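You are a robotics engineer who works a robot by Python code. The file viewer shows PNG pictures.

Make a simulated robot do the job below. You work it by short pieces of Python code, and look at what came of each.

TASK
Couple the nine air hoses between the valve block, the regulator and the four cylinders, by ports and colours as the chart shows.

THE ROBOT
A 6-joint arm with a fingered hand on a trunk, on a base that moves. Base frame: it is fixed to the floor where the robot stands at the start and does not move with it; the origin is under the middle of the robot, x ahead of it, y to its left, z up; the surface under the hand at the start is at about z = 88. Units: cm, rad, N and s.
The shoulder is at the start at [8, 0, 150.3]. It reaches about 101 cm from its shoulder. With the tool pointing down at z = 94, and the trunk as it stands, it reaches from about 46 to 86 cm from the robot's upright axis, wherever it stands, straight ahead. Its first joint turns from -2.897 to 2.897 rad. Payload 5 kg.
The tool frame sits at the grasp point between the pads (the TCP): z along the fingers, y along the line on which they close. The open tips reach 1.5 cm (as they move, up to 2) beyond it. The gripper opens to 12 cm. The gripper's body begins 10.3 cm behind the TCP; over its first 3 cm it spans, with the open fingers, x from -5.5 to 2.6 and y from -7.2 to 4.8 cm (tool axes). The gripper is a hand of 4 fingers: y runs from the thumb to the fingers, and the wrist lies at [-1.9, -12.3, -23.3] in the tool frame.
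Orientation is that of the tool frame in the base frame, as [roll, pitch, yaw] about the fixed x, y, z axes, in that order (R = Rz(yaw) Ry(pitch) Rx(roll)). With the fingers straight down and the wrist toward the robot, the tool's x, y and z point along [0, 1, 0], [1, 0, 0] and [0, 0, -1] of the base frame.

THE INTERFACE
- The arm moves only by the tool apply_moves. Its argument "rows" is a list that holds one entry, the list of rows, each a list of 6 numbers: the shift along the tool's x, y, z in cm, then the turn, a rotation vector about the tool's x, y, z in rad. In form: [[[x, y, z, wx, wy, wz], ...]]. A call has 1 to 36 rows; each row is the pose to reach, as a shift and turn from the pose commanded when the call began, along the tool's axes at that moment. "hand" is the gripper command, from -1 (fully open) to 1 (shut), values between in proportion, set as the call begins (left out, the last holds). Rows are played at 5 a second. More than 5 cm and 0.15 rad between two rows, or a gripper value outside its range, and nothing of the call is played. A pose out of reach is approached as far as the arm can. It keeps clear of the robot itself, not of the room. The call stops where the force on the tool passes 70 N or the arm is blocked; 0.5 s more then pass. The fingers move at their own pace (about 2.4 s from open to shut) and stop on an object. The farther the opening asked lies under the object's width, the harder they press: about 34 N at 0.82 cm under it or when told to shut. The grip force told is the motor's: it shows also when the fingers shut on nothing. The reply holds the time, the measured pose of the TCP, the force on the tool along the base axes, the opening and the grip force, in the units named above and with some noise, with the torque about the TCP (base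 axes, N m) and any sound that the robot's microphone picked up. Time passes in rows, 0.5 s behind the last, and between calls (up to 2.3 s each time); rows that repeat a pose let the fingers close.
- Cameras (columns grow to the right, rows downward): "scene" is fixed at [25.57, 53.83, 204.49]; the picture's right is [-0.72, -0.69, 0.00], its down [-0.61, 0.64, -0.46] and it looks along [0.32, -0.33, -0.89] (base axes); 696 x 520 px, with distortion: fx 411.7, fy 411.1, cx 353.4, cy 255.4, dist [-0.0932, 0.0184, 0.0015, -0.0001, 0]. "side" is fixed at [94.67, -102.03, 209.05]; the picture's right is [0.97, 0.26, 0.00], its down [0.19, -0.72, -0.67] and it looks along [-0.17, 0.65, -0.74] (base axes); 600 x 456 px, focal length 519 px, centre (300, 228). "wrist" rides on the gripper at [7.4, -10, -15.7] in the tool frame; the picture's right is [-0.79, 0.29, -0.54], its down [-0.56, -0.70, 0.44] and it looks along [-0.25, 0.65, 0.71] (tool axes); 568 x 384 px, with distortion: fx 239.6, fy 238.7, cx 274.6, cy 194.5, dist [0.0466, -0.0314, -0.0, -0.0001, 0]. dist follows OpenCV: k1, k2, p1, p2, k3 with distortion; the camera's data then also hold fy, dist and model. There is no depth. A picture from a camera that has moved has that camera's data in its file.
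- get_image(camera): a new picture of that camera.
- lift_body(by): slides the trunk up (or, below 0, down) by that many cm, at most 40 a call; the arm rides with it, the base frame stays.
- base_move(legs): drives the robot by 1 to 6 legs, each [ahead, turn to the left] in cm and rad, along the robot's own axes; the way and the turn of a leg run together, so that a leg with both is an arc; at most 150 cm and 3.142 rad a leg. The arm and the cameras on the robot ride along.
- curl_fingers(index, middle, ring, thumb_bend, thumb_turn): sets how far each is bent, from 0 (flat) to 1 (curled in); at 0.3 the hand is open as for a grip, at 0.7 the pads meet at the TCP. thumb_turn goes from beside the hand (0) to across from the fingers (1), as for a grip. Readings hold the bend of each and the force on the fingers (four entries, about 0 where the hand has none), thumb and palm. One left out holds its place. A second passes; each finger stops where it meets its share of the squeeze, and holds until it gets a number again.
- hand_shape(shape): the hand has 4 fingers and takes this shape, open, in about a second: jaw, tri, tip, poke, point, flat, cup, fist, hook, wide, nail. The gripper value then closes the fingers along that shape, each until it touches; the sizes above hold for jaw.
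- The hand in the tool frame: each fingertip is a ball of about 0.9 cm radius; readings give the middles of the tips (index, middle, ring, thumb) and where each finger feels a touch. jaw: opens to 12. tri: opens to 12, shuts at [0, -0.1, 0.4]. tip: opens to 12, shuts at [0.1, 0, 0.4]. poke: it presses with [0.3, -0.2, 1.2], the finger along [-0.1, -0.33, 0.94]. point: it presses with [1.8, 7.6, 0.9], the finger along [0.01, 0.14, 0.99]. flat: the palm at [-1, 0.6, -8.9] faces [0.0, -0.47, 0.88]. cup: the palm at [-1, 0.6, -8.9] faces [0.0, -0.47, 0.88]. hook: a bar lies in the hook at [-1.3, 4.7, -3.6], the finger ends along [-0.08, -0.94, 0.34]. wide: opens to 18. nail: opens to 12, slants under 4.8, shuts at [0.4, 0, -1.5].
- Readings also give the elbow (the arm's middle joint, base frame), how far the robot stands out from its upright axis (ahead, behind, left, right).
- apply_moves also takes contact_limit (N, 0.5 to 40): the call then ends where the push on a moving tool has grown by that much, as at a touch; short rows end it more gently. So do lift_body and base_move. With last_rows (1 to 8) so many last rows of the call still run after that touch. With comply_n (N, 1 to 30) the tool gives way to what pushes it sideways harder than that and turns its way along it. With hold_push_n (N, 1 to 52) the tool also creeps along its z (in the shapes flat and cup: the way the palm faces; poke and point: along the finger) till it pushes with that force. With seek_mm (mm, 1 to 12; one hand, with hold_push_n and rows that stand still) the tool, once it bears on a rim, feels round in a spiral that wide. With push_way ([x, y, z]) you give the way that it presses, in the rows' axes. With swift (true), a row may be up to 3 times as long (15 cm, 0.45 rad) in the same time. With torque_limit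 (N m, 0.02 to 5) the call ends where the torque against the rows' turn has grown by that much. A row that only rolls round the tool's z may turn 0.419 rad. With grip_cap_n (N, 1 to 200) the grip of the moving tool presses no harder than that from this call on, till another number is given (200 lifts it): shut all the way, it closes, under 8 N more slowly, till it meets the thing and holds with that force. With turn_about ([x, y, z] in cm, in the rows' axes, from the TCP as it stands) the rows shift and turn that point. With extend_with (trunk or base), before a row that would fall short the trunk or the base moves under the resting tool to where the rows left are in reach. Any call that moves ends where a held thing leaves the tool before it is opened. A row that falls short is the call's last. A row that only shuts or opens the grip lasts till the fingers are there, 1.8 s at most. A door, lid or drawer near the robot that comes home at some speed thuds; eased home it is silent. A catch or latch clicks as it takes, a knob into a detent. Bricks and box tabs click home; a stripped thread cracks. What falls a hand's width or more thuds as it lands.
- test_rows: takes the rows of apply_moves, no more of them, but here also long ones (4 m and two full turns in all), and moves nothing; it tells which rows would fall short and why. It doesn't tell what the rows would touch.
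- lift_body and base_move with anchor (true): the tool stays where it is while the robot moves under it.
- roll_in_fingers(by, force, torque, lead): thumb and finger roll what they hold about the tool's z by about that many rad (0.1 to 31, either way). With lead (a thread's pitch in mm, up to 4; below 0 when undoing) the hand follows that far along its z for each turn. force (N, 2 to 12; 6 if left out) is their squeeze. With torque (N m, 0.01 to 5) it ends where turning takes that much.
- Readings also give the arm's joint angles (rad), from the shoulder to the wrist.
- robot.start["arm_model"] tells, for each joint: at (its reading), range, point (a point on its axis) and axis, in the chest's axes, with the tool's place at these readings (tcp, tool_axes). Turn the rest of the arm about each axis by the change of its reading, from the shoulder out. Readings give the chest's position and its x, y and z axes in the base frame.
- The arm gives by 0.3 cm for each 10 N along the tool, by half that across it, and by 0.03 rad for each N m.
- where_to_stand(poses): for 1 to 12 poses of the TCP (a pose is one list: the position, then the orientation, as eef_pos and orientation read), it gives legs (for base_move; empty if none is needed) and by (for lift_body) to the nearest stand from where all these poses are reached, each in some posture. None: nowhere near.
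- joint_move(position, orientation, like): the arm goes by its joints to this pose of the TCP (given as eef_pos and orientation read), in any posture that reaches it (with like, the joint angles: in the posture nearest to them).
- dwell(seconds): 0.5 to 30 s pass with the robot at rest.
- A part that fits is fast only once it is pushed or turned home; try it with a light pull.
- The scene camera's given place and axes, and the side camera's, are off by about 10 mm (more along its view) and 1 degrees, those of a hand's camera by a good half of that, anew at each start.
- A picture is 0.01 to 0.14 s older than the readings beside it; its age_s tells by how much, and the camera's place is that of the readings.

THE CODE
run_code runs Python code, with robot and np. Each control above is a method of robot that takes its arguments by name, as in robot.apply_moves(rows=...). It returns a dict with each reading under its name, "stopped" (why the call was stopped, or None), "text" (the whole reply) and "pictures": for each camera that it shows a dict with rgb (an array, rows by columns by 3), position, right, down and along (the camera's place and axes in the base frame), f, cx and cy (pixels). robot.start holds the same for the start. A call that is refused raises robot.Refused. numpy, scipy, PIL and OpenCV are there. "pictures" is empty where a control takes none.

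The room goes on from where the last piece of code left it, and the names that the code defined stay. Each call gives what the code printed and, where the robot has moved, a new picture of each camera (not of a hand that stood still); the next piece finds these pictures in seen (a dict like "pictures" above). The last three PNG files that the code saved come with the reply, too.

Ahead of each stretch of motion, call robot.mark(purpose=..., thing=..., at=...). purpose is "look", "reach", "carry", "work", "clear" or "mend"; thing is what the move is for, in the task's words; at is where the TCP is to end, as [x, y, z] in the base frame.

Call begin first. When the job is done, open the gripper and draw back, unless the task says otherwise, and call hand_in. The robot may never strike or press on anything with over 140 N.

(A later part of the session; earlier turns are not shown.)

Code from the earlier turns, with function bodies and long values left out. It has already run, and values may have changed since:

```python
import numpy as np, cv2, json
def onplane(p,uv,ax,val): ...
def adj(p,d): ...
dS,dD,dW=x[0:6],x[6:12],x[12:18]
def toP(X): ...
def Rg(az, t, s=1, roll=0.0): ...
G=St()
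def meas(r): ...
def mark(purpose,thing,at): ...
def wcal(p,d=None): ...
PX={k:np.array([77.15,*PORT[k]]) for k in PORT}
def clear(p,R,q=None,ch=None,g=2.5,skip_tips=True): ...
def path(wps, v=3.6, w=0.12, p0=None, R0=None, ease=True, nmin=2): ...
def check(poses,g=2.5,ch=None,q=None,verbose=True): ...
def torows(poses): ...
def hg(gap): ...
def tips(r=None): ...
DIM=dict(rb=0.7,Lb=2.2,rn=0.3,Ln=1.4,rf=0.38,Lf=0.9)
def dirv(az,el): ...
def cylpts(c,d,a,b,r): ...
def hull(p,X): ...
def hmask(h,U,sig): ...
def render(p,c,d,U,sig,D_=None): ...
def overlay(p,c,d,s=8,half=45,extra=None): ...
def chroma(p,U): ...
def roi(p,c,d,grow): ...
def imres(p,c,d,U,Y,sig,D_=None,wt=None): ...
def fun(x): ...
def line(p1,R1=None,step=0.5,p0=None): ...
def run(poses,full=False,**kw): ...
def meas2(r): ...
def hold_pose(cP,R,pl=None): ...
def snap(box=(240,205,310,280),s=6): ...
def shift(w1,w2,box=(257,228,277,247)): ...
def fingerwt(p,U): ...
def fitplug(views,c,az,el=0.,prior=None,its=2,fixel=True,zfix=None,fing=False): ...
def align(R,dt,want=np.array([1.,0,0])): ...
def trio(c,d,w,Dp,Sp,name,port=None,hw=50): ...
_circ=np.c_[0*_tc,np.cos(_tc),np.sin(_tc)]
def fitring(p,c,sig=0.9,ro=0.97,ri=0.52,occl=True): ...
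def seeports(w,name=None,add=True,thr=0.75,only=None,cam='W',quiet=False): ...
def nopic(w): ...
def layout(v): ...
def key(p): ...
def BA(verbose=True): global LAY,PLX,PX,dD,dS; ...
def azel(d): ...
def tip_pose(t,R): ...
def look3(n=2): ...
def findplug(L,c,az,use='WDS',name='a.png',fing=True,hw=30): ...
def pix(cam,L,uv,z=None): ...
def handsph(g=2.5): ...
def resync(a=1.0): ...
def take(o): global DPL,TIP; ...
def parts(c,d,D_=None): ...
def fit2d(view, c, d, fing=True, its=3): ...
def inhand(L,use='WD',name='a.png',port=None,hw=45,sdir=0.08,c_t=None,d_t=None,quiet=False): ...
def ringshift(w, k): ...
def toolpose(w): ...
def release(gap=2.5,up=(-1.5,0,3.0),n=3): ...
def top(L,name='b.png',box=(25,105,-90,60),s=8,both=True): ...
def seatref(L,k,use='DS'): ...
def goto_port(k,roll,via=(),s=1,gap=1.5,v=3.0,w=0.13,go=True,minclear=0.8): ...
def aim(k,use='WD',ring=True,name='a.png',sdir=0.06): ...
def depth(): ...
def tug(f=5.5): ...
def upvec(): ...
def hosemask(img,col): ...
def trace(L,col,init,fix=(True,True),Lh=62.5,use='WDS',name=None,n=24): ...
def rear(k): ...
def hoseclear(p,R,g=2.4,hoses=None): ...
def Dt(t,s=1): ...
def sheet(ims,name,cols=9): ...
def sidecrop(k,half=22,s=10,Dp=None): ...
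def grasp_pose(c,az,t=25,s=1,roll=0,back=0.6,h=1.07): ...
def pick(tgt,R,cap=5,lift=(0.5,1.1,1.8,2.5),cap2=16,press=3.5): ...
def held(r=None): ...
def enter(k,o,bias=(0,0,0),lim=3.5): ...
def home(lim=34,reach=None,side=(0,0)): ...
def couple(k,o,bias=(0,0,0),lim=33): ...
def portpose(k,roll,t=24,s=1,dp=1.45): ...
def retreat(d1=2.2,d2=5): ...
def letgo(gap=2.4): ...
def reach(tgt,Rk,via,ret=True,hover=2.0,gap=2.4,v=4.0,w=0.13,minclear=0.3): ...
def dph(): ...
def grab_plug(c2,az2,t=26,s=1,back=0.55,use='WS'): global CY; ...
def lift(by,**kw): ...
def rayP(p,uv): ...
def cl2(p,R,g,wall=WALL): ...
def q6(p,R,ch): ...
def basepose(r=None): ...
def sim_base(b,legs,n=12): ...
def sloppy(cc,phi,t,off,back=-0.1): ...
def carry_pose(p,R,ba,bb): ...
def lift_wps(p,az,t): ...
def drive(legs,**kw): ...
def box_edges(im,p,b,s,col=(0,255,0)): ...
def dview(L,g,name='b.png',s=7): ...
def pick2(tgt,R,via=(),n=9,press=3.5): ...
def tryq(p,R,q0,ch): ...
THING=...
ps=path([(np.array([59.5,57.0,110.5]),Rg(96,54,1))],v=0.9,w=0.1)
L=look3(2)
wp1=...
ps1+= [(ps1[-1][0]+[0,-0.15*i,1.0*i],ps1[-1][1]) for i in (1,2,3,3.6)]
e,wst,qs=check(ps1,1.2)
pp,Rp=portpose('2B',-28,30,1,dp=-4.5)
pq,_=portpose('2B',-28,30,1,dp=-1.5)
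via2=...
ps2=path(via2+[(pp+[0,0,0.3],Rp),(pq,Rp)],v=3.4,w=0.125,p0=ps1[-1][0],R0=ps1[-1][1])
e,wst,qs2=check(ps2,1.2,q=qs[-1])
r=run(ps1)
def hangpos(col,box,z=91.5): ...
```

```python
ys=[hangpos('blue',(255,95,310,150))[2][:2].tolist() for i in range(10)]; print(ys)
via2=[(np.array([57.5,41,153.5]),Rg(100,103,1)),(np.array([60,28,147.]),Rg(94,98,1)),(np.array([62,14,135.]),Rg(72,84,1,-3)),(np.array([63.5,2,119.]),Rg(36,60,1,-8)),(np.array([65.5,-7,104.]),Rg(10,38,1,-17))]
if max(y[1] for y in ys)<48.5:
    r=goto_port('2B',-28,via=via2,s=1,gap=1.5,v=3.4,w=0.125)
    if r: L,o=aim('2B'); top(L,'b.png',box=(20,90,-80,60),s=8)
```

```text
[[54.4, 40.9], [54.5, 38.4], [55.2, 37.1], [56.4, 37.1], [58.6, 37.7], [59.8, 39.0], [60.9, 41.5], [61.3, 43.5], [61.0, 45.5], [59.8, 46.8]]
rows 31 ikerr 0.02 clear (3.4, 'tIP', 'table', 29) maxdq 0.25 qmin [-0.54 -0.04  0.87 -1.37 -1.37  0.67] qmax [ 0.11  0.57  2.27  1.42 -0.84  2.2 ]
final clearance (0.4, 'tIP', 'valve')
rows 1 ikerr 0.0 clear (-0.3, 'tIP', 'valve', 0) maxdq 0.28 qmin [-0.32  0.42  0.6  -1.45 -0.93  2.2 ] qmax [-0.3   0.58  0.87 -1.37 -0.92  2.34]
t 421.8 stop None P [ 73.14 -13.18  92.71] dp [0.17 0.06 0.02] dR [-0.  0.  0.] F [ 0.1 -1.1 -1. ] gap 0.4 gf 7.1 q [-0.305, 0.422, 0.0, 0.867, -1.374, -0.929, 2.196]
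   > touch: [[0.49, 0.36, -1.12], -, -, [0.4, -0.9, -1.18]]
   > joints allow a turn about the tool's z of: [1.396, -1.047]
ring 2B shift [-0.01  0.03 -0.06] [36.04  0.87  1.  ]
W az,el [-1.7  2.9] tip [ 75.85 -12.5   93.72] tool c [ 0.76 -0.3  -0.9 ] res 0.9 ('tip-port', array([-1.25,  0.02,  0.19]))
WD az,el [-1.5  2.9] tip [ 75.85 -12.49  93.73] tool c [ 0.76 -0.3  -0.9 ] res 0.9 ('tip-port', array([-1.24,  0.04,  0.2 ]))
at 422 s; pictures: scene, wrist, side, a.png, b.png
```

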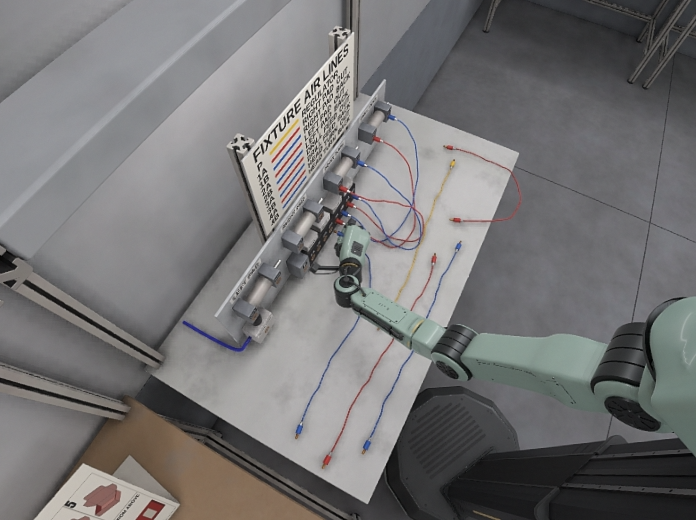

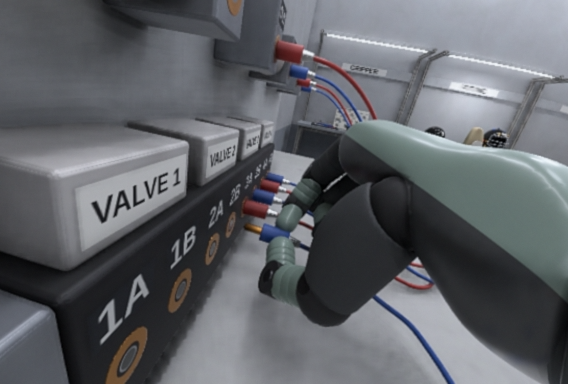

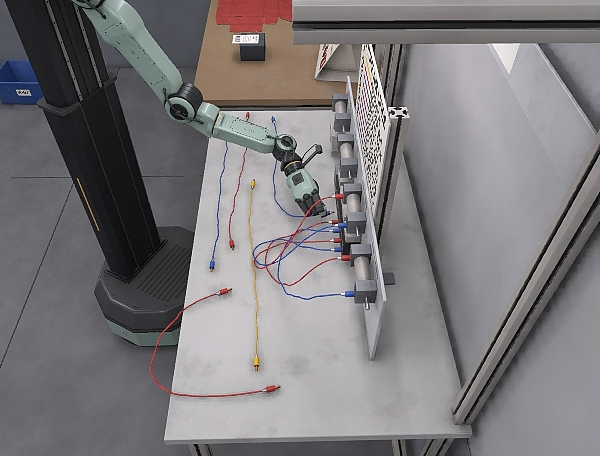

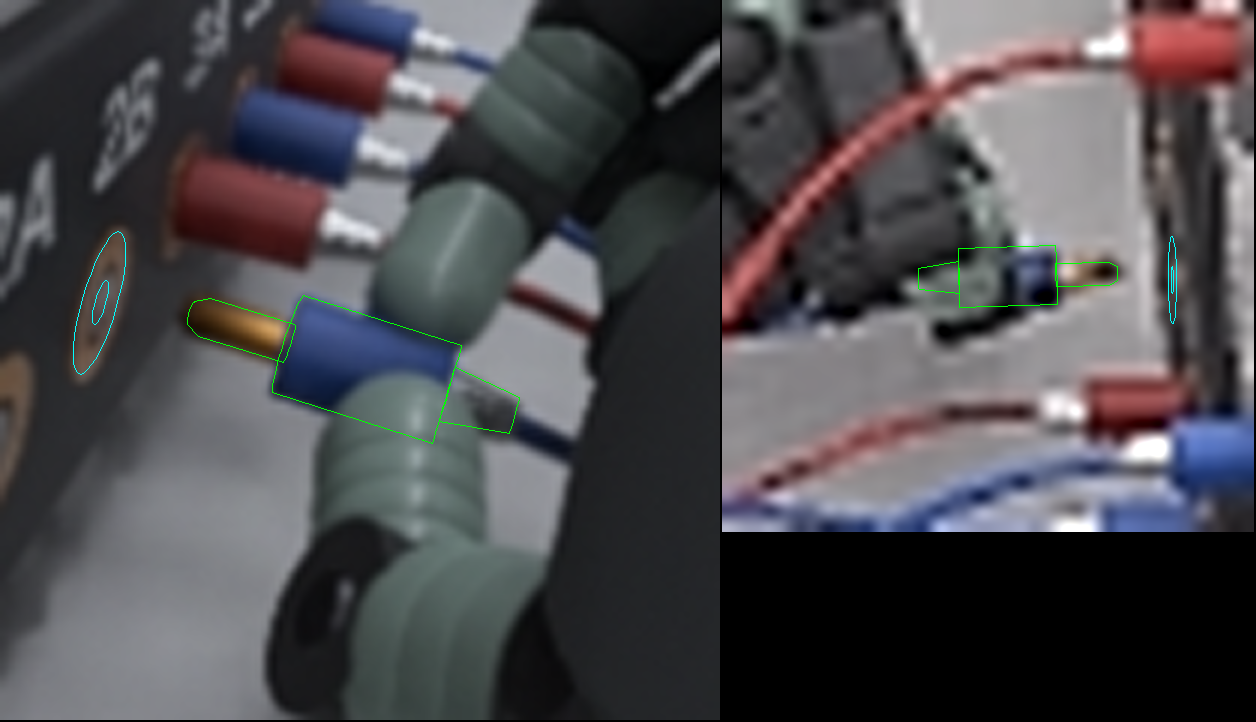

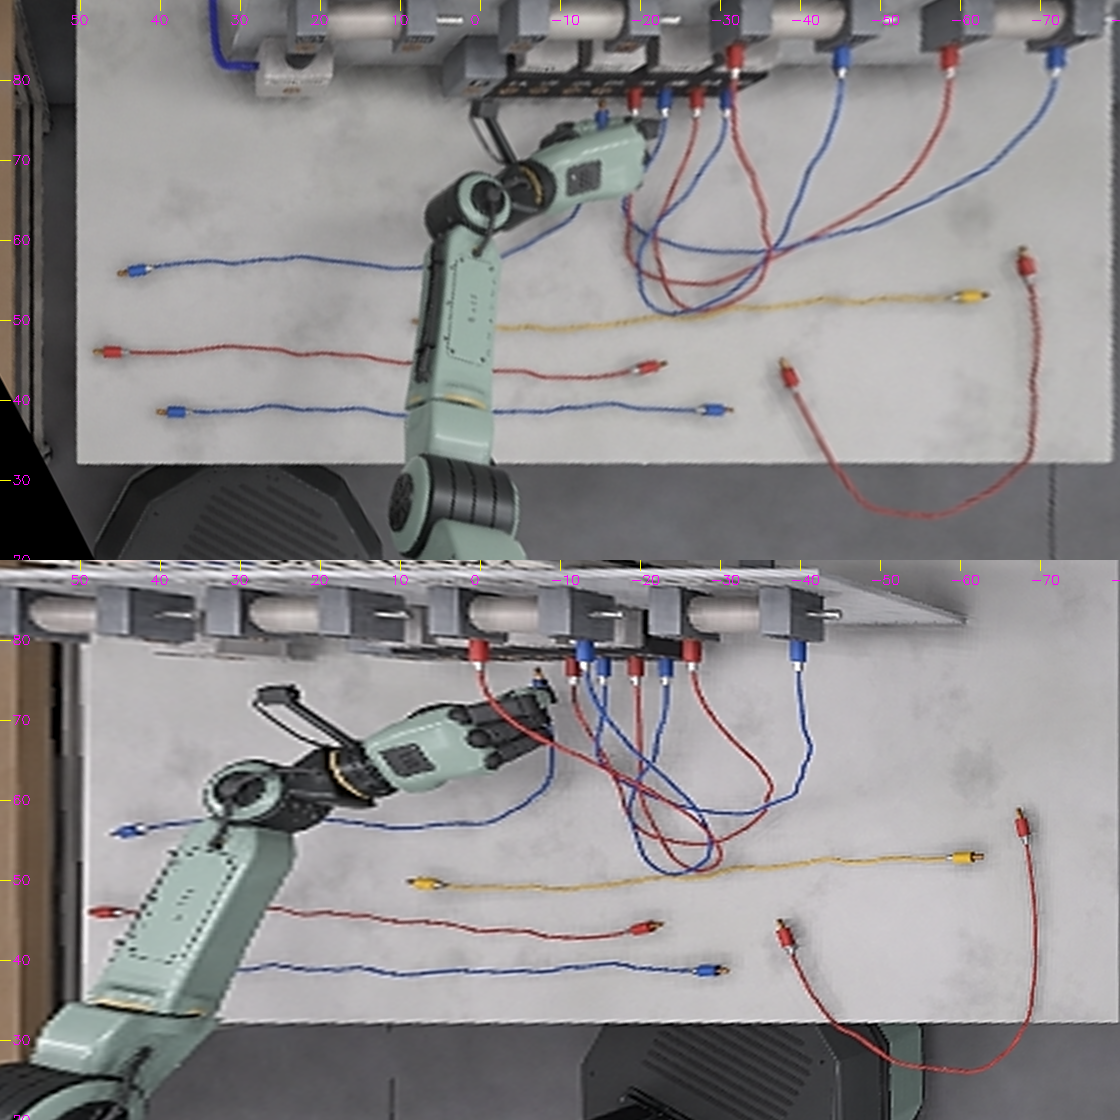

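```python
o2=(o[0],o[1],o[2],dirv(np.radians(-1.5),np.radians(1.5)))
ok=couple('2B',o2,bias=(0,0,0.03))
L=look3(); c,az=findplug(L,(44.2,-21.3),-75,'SD')
```

```text
TIP [ 2.92 -0.32  0.25] DPL [ 0.87 -0.02  0.49] t 29.3
t 424.7 stop stopped in row 11: the force on the tool changed by as much as was asked; the commanded pose now lies on the row's line, as far along as the tool got P [ 74.59 -13.25  92.53] dp [ 0.    0.08 -0.09] dR [ 0.  0. -0.] F [-1.5  0.   0.5] gap 0.46 gf 17.0 q [-0.302, 0.471, 0.0, 0.794, -1.377, -0.904, 2.183]
   > touch: [[0.38, 0.42, -0.94], -, -, [0.47, -0.89, -0.99]]
   > joints allow a turn about the tool's z of: [0.873, -0.873]
   > stopped in row 11: the force on the tool changed by as much as was asked; the commanded pose now lies on the row's line, as far along as the tool got
   finger forces [14.4, 0.1, 0.0, 0.0, 14.0, 0.1]
   depth 0.22
S [ 44.11 -20.65] -76.5 | D [ 44.09 -20.68] -77.6 | all [ 44.1  -20.67] -77.4
at 425 s; pictures: scene, wrist, side, tmp.png, a.png
```

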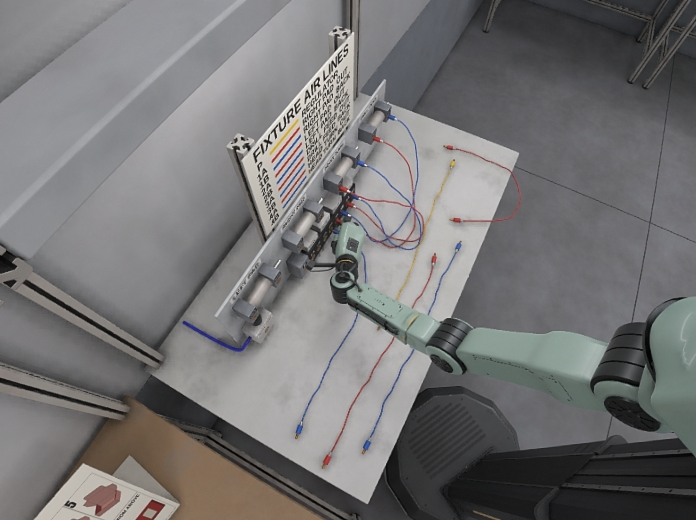

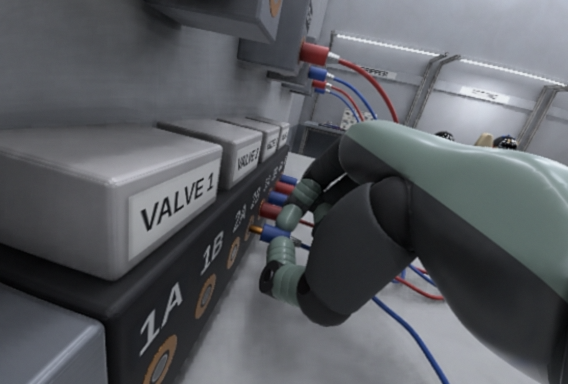

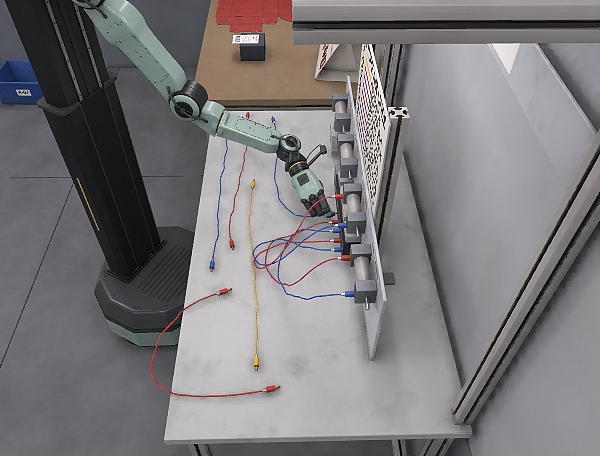

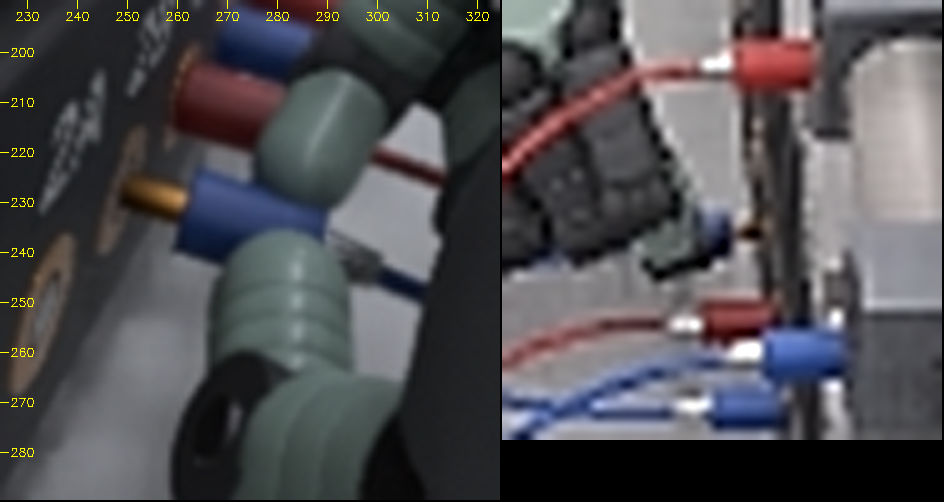

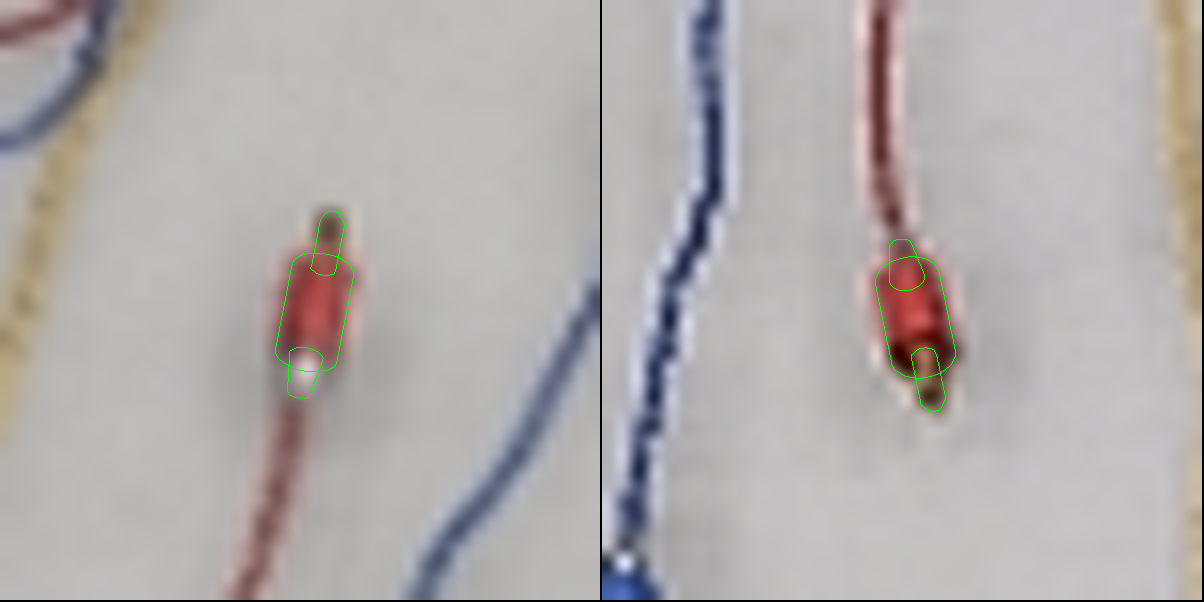

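```python
cR3,azR3=c,az
L2=(ringshift(L[0],'2B'),L[1],L[2]); oo=inhand(L2,'WD',None,PX['2B'],sdir=0.06)
e_=oo[2]-PX['2B']
if np.hypot(e_[1],e_[2])<0.22:
    ok=home(33); print('SNAP',ok)
    if ok and held(): print('pull',round(tug(),1))
w_,a=snap((225,190,325,290),5); sheet([a,sidecrop('2B')],'tmp.png')
```

```text
ring 2B shift [-0.04 -0.03  0.04] [22.88  0.22  1.  ]
RING NOT USED
WD az,el [-0.8 -0.6] tip [ 77.31 -12.63  93.52] tool c [ 0.76 -0.17 -0.92] res 1.2 ('tip-port', array([ 0.22, -0.11, -0.01]))
   depth 0.22
t 428.1 stop stopped in row 14: the force on the tool changed by as much as was asked; the commanded pose now lies on the row's line, as far along as the tool got P [ 75.62 -13.18  92.45] dp [ 0.    0.15 -0.17] dR [ 0.   -0.   -0.01] F [-11.7   3.3   6.9] gap 0.53 gf 33.8 q [-0.309, 0.538, 0.0, 0.675, -1.412, -0.911, 2.255]
   > touch: [[0.35, 0.54, -1.01], -, -, [0.1, -0.73, -1.18]]
   > joints allow a turn about the tool's z of: [0.349, -1.047]
   > stopped in row 14: the force on the tool changed by as much as was asked; the commanded pose now lies on the row's line, as far along as the tool got
   depth 1.26
   finger forces [38.1, 0.0, 0.0, 0.0, 34.6, 0.0]
SNAP False
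at 428 s; pictures: scene, wrist, side, tmp.png
```

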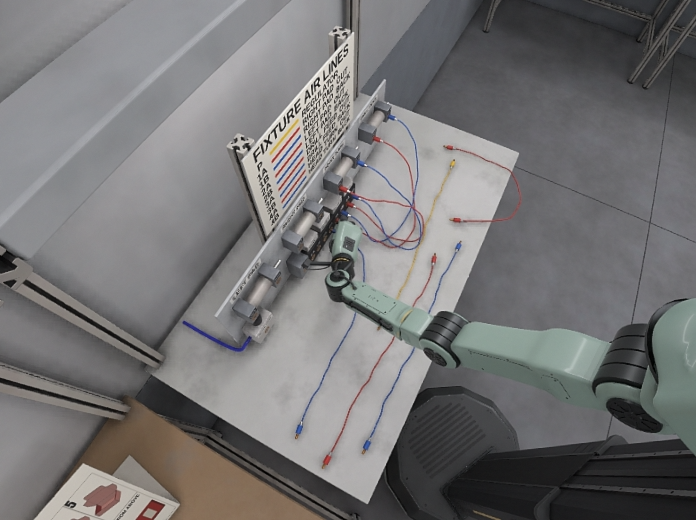

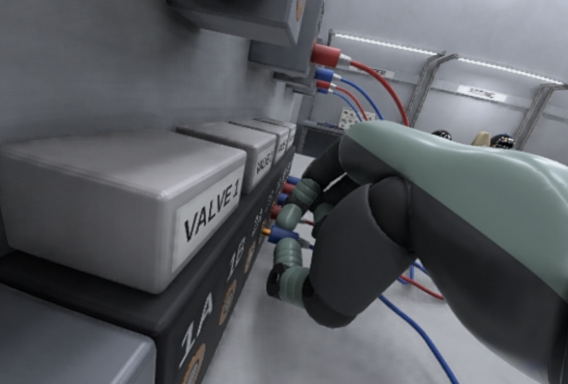

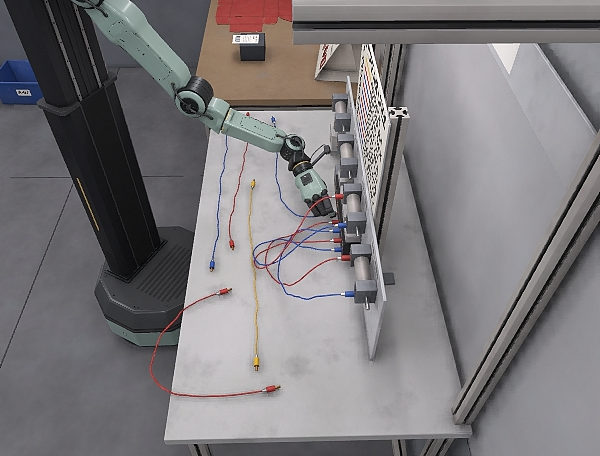

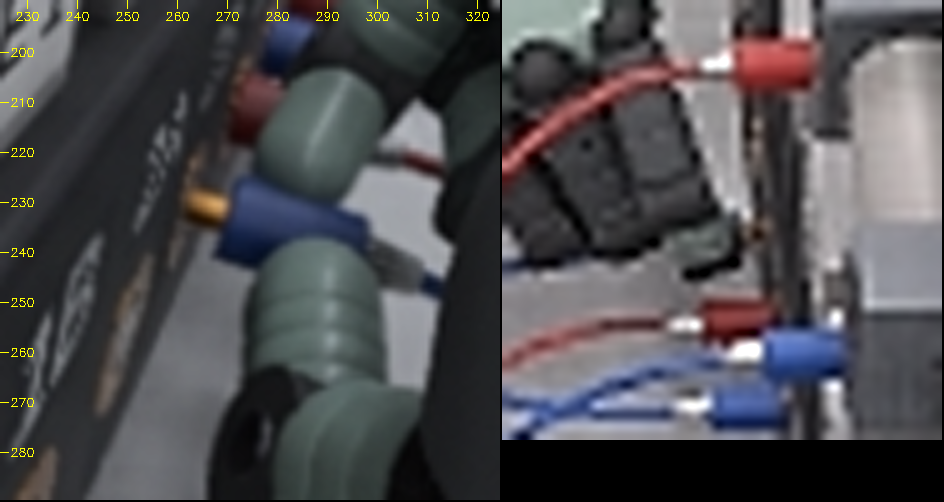

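```python
u=upvec(); print(u)
r=run([(G.p+u*0.2,G.R),(G.p+u*0.4,G.R),(G.p+u*0.4,G.R)],hand=1.0); depth()
w_,a=snap((225,190,325,290),5); sheet([a,sidecrop('2B')],'tmp.png')
```

```text
[-0.    0.47  0.88]
t 428.7 stop None P [ 75.6  -13.17  92.49] dp [-0.03 -0.02 -0.48] dR [ 0.01  0.   -0.01] F [-7.7 -0.5  2.2] gap 0.45 gf 34.1 q [-0.311, 0.529, 0.0, 0.696, -1.398, -0.916, 2.234]
   > touch: [[0.31, 0.5, -0.93], -, -, [0.1, -0.83, -1.23]]
   > joints allow a turn about the tool's z of: [0.524, -1.047]
   depth 1.24
at 429 s; pictures: scene, wrist, side, tmp.png
```

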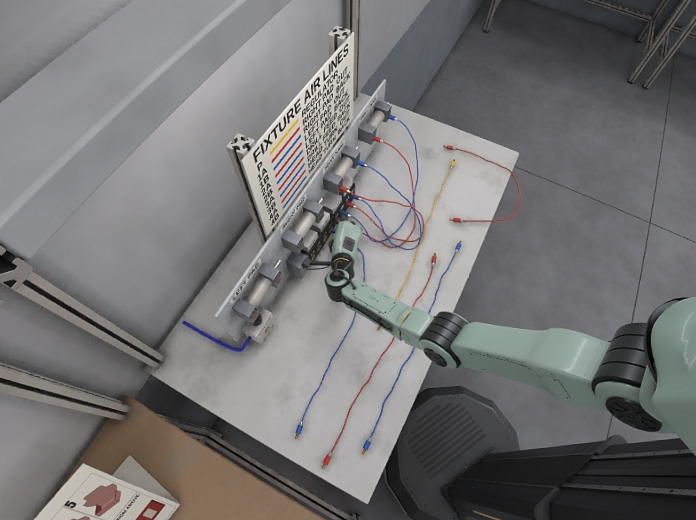

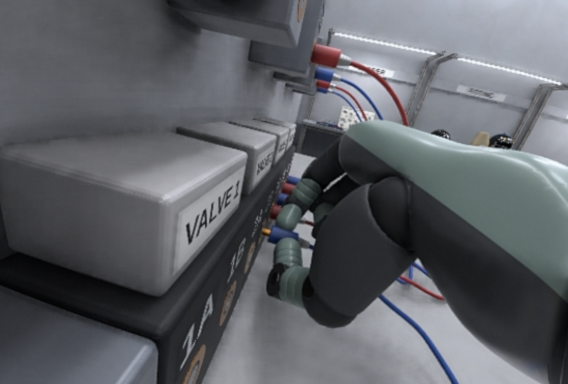

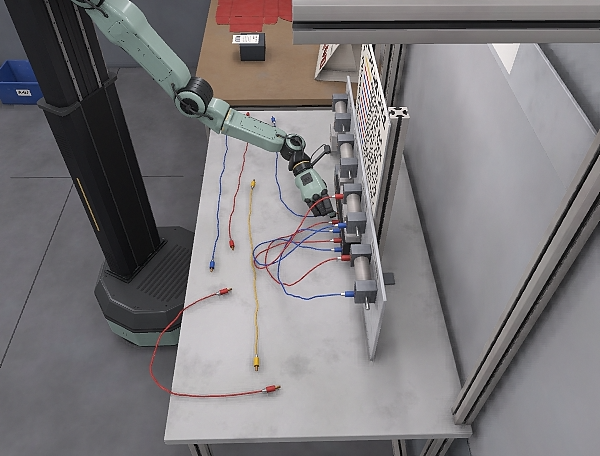

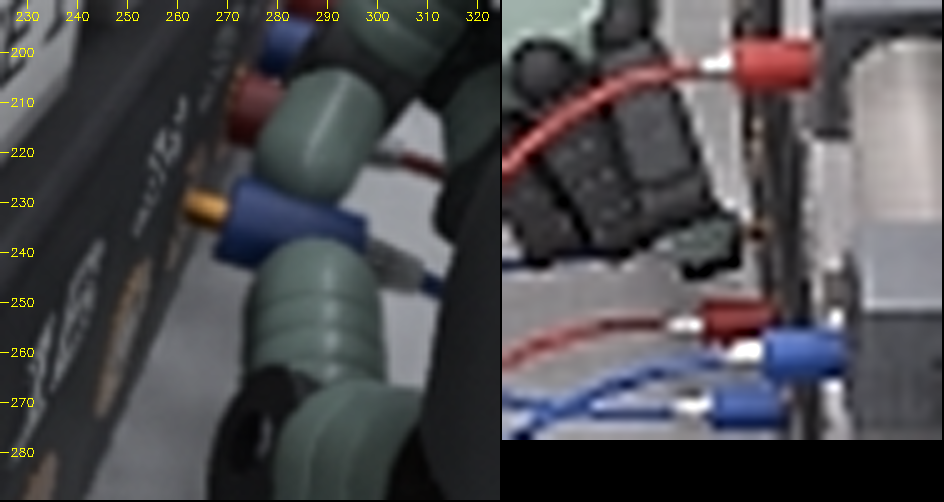

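```python
L=look3(4); print(G.last['fingertips'],G.last['bend'],G.last['moment'])
w=wcal(L[0]); pm,Rm=toolpose(L[0])
c0=PX['2B']+[-1.75,0,0]; d0=np.array([1.,0,0])
ex=[PX['2B']+rr*_circ[list(range(36))+[0]] for rr in (0.3,0.97)]
ck,dk=fit2d((w,0.9,4),c0,d0); print('fit c-port',ck-PX['2B'],'dir',dk,'axis at the face',ck+dk*(PX['2B'][0]-ck[0])/dk[0]-PX['2B'])
sheet([overlay(w,c0,d0,10,36,ex),overlay(w,ck,dk,10,36,ex)],'a.png')
print('view dir',(c0-toP(w['position']))/np.linalg.norm(c0-toP(w['position'])))
```

```text
[[0.51, 0.97, -1.4], [-1.1, -0.13, -6.99], [-3.31, -0.42, -7.82], [-0.25, -1.39, -1.81]] [0.75, 1.0, 1.0, 0.48, 1.0] [0.03, -0.06, -0.01]
fit c-port [-1.81  0.08 -0.15] dir [ 1.   -0.01  0.02] axis at the face [ 0.    0.06 -0.11]
view dir [ 0.01 -0.87 -0.5 ]
at 429 s; pictures: a.png
```

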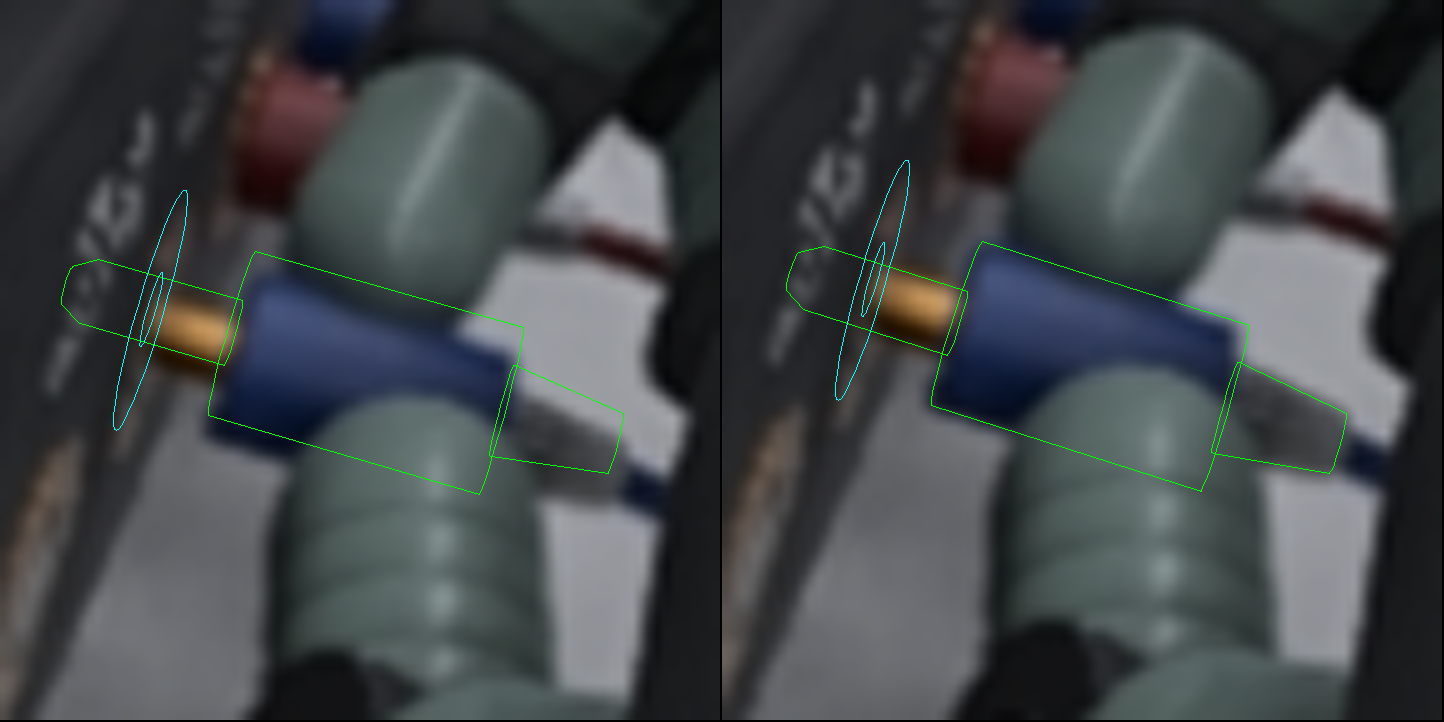

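```python
def home2(reach=2.0,lim=38,side=0.15):
    F0=toP(G.last['wrist_force']); u=upvec(); xs=np.arange(0.15,reach+0.01,0.23)
    r=run([(G.p+[x_,0,0]+u*side*min(1,x_/1.0),G.R) for x_ in xs],hand=1.0,grip_cap_n=200,contact_limit=float(min(40,lim+min(F0[0],0)))); depth(); print('   finger forces',r['finger forces'],r['fingertips'][0],r['fingertips'][3])
    return 'snap' in r['text']
ok=home2(2.0,38,0.1); print('SNAP',ok)
if ok and held(): print('pull',round(tug(),1))
w_,a=snap((225,190,325,290),5); sheet([a,sidecrop('2B')],'tmp.png')
```

```text
t 431.3 stop stopped in row 9: the force on the tool changed by as much as was asked; the commanded pose now lies on the row's line, as far along as the tool got P [ 76.47 -13.17  92.43] dp [ 0.06 -0.06 -0.61] dR [ 0.   -0.   -0.03] F [-13.5   1.6   6.5] gap 0.61 gf 34.1 q [-0.316, 0.586, 0.0, 0.581, -1.443, -0.923, 2.316]
   > touch: [[0.4, 0.47, -1.03], -, -, [-0.06, -0.82, -1.32]]
   > joints allow a turn about the tool's z of: [0.175, -1.047]
   > heard: snap
   > stopped in row 9: the force on the tool changed by as much as was asked; the commanded pose now lies on the row's line, as far along as the tool got
   depth 2.11
   finger forces [38.7, 0.0, 0.0, 0.1, 35.3, 0.0] [0.49, 1.13, -1.5] [-0.3, -1.48, -1.89]
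SNAP True
t 432.0 stop None P [ 76.23 -13.15  92.38] dp [ 0.74 -0.04 -0.66] dR [ 0.   -0.   -0.02] F [ 2.3 -1.3  4.5] gap 0.51 gf 33.7 q [-0.316, 0.557, 0.0, 0.644, -1.421, -0.923, 2.276]
   > touch: [[0.5, 0.55, -0.95], -, -, [0.03, -0.85, -1.28]]
   > joints allow a turn about the tool's z of: [0.349, -1.047]
   depth 1.87
pull 2.3
at 432 s; pictures: scene, wrist, side, tmp.png
```

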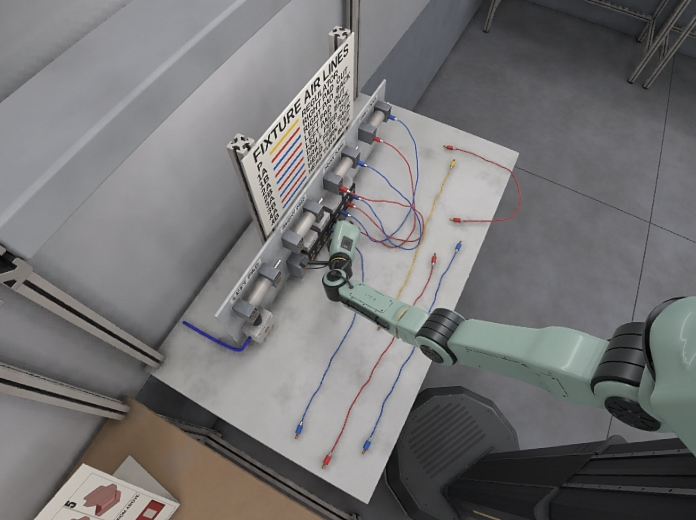

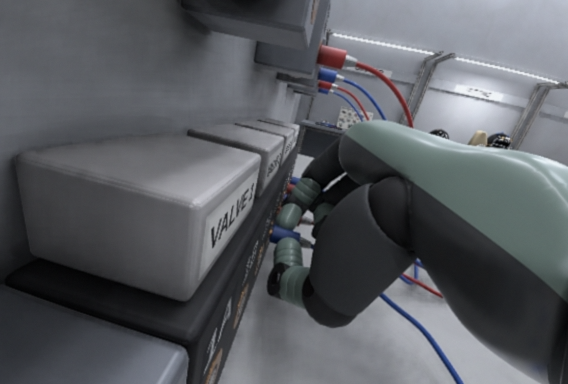

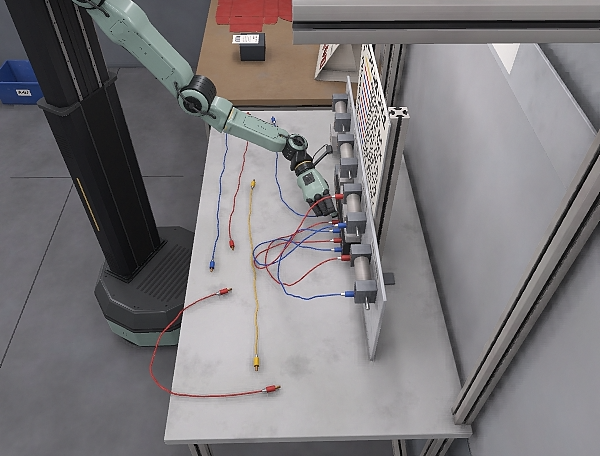

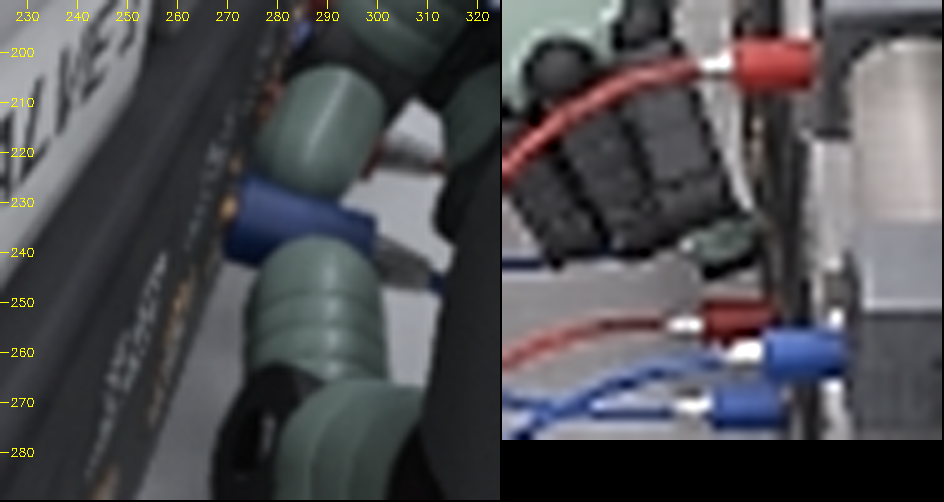

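```python
import inspect
names=[k for k,v in list(globals().items()) if callable(v) and getattr(v,'__module__',None) in (None,'__main__','builtins') or (inspect.isfunction(v))]
L=look3(); top(L,'b.png')
from PIL import Image
Image.fromarray(L[0]['rgb']).resize((1136,768),Image.LANCZOS).save('a.png')
Image.fromarray(L[1]['rgb']).resize((1200,912),Image.LANCZOS).save('c.png')
print(PX, DIM, THING)
```

```text
{'1A': array([77.09, -1.44, 93.53]), '1B': array([77.09, -5.03, 93.53]), '2A': array([77.09, -8.93, 93.53]), '2B': array([ 77.1 , -12.52,  93.53]), '3A': array([ 77.1 , -16.42,  93.53]), '3B': array([ 77.1 , -20.01,  93.53]), '4A': array([ 77.1 , -23.91,  93.53]), '4B': array([ 77.1 , -27.5 ,  93.53]), 'LPo': array([ 77.08,  25.59, 107.32]), 'LPb': array([ 77.08,  14.41, 107.32]), 'RPo': array([ 77.09,   3.1 , 107.32]), 'RPb': array([ 77.09,  -8.09, 107.32]), 'HTo': array([ 77.1 , -19.39, 107.32]), 'HTb': array([ 77.1 , -30.58, 107.32]), 'DFo': array([ 77.11, -41.89, 107.32]), 'DFb': array([ 77.11, -53.07, 107.32]), 'P': array([77.09,  3.02, 93.52]), 'REG': array([77.08, 24.57, 93.58])} {'rb': np.float64(0.6602698019543856), 'Lb': np.float64(2.1624099174326203), 'rn': 0.26, 'Ln': 1.36, 'rf': 0.36, 'Lf': 0.9} blue hose (2B to LEFT PAD BACK)
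at 432 s; pictures: b.png, a.png, c.png
```

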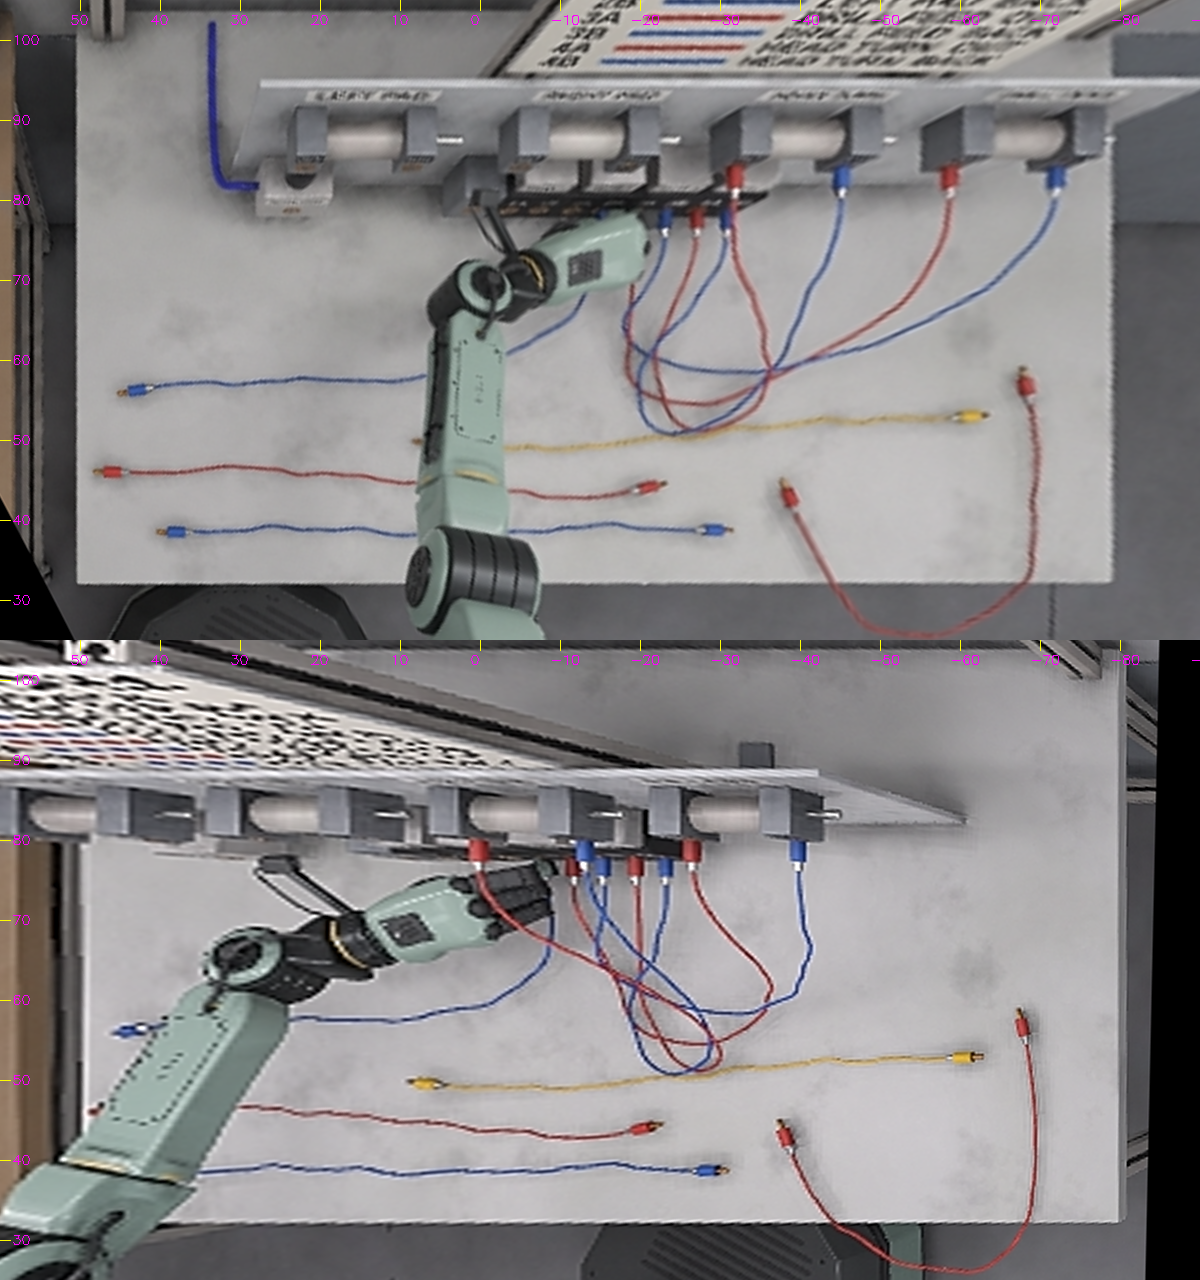

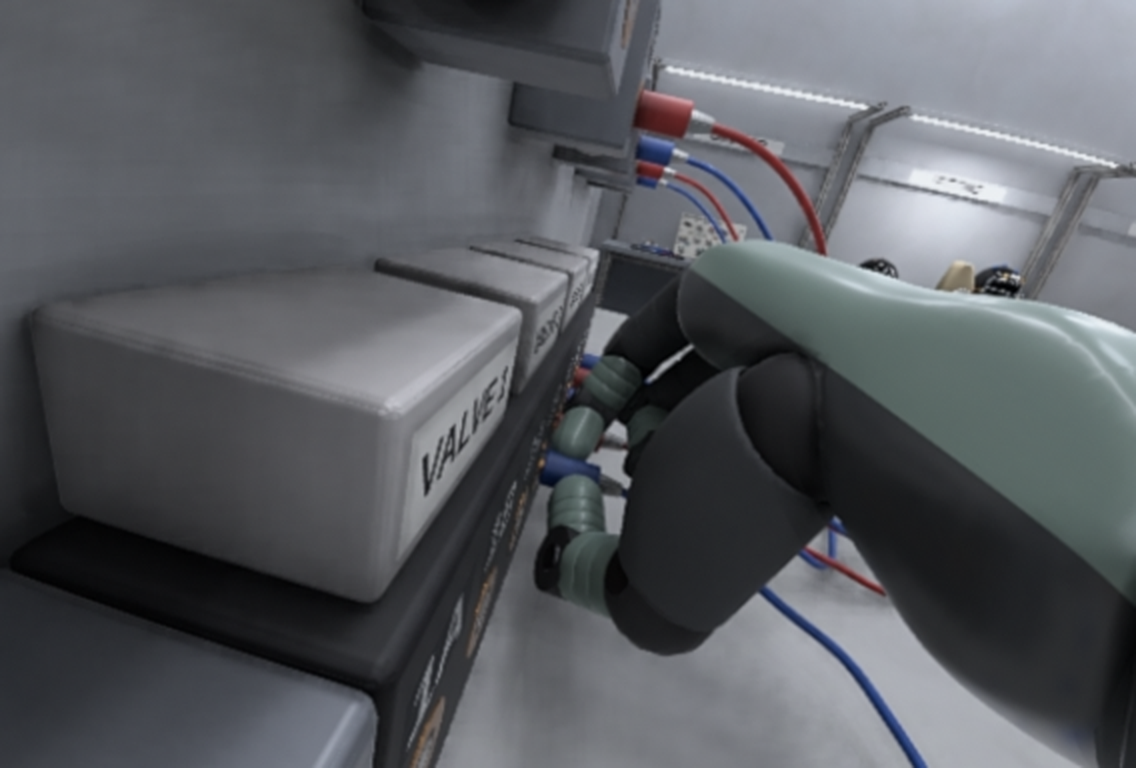

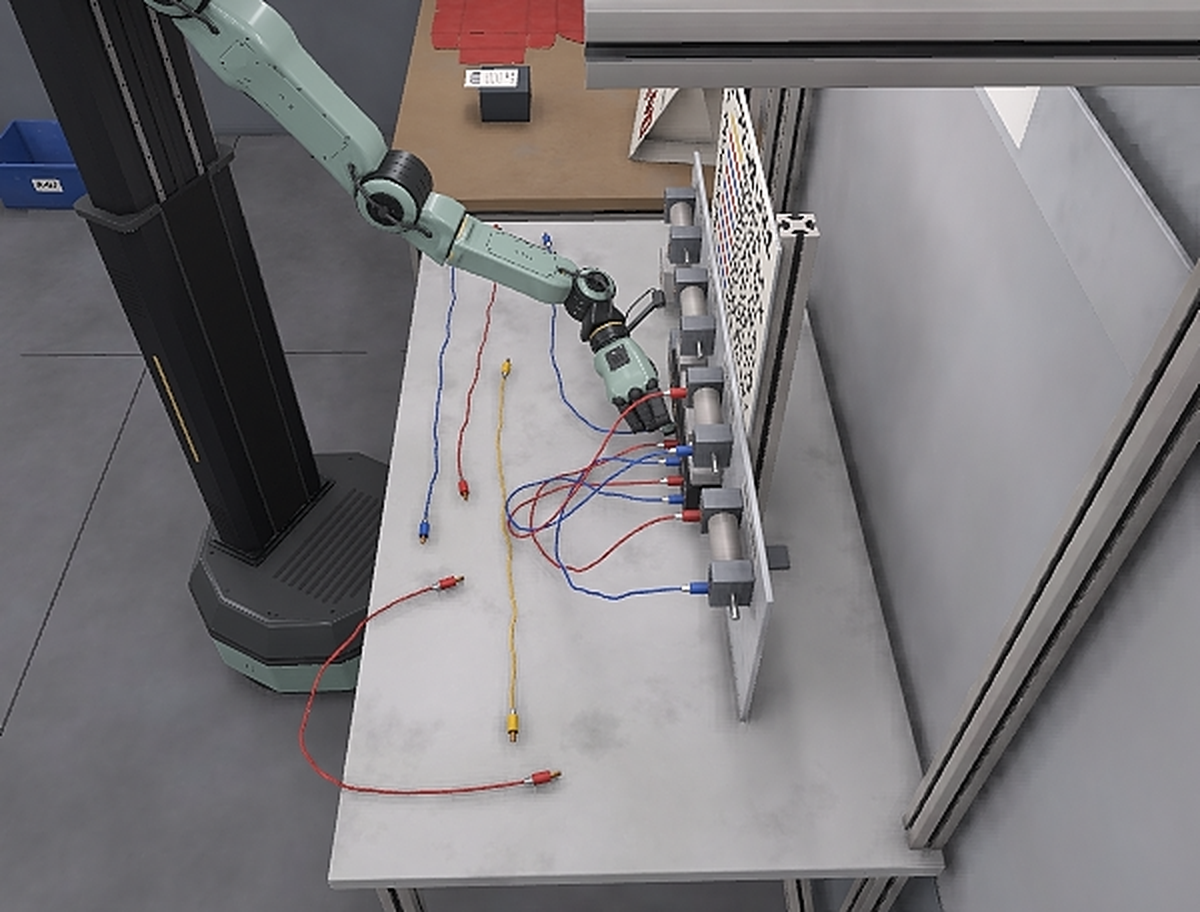

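```python
w0,a0=snap((245,205,325,275),8)
print(G.p,meas(G.last)[0],toP(G.last['wrist_force']))
r=letgo()
w1,a1=snap((245,205,325,275),8)
sheet([a0,a1,sidecrop('2B')],'a.png')
```

```text
[ 75.49 -13.11  93.04] [ 76.23 -13.15  92.38] [ 2.32 -1.32  4.5 ]
t 434.1 stop None P [ 76.02 -13.19  92.14] dp [ 0.45 -0.08 -0.9 ] dR [ 0.    0.   -0.02] F [ 0.  -0.5  0.3] gap 2.56 gf 0.1 q [-0.314, 0.552, 0.0, 0.646, -1.421, -0.92, 2.276]
   > mean force: [-0.03, 0.22, -0.08]
   > joints allow a turn about the tool's z of: [0.349, -1.047]
at 434 s; pictures: scene, wrist, side, tmp.png, a.png
```

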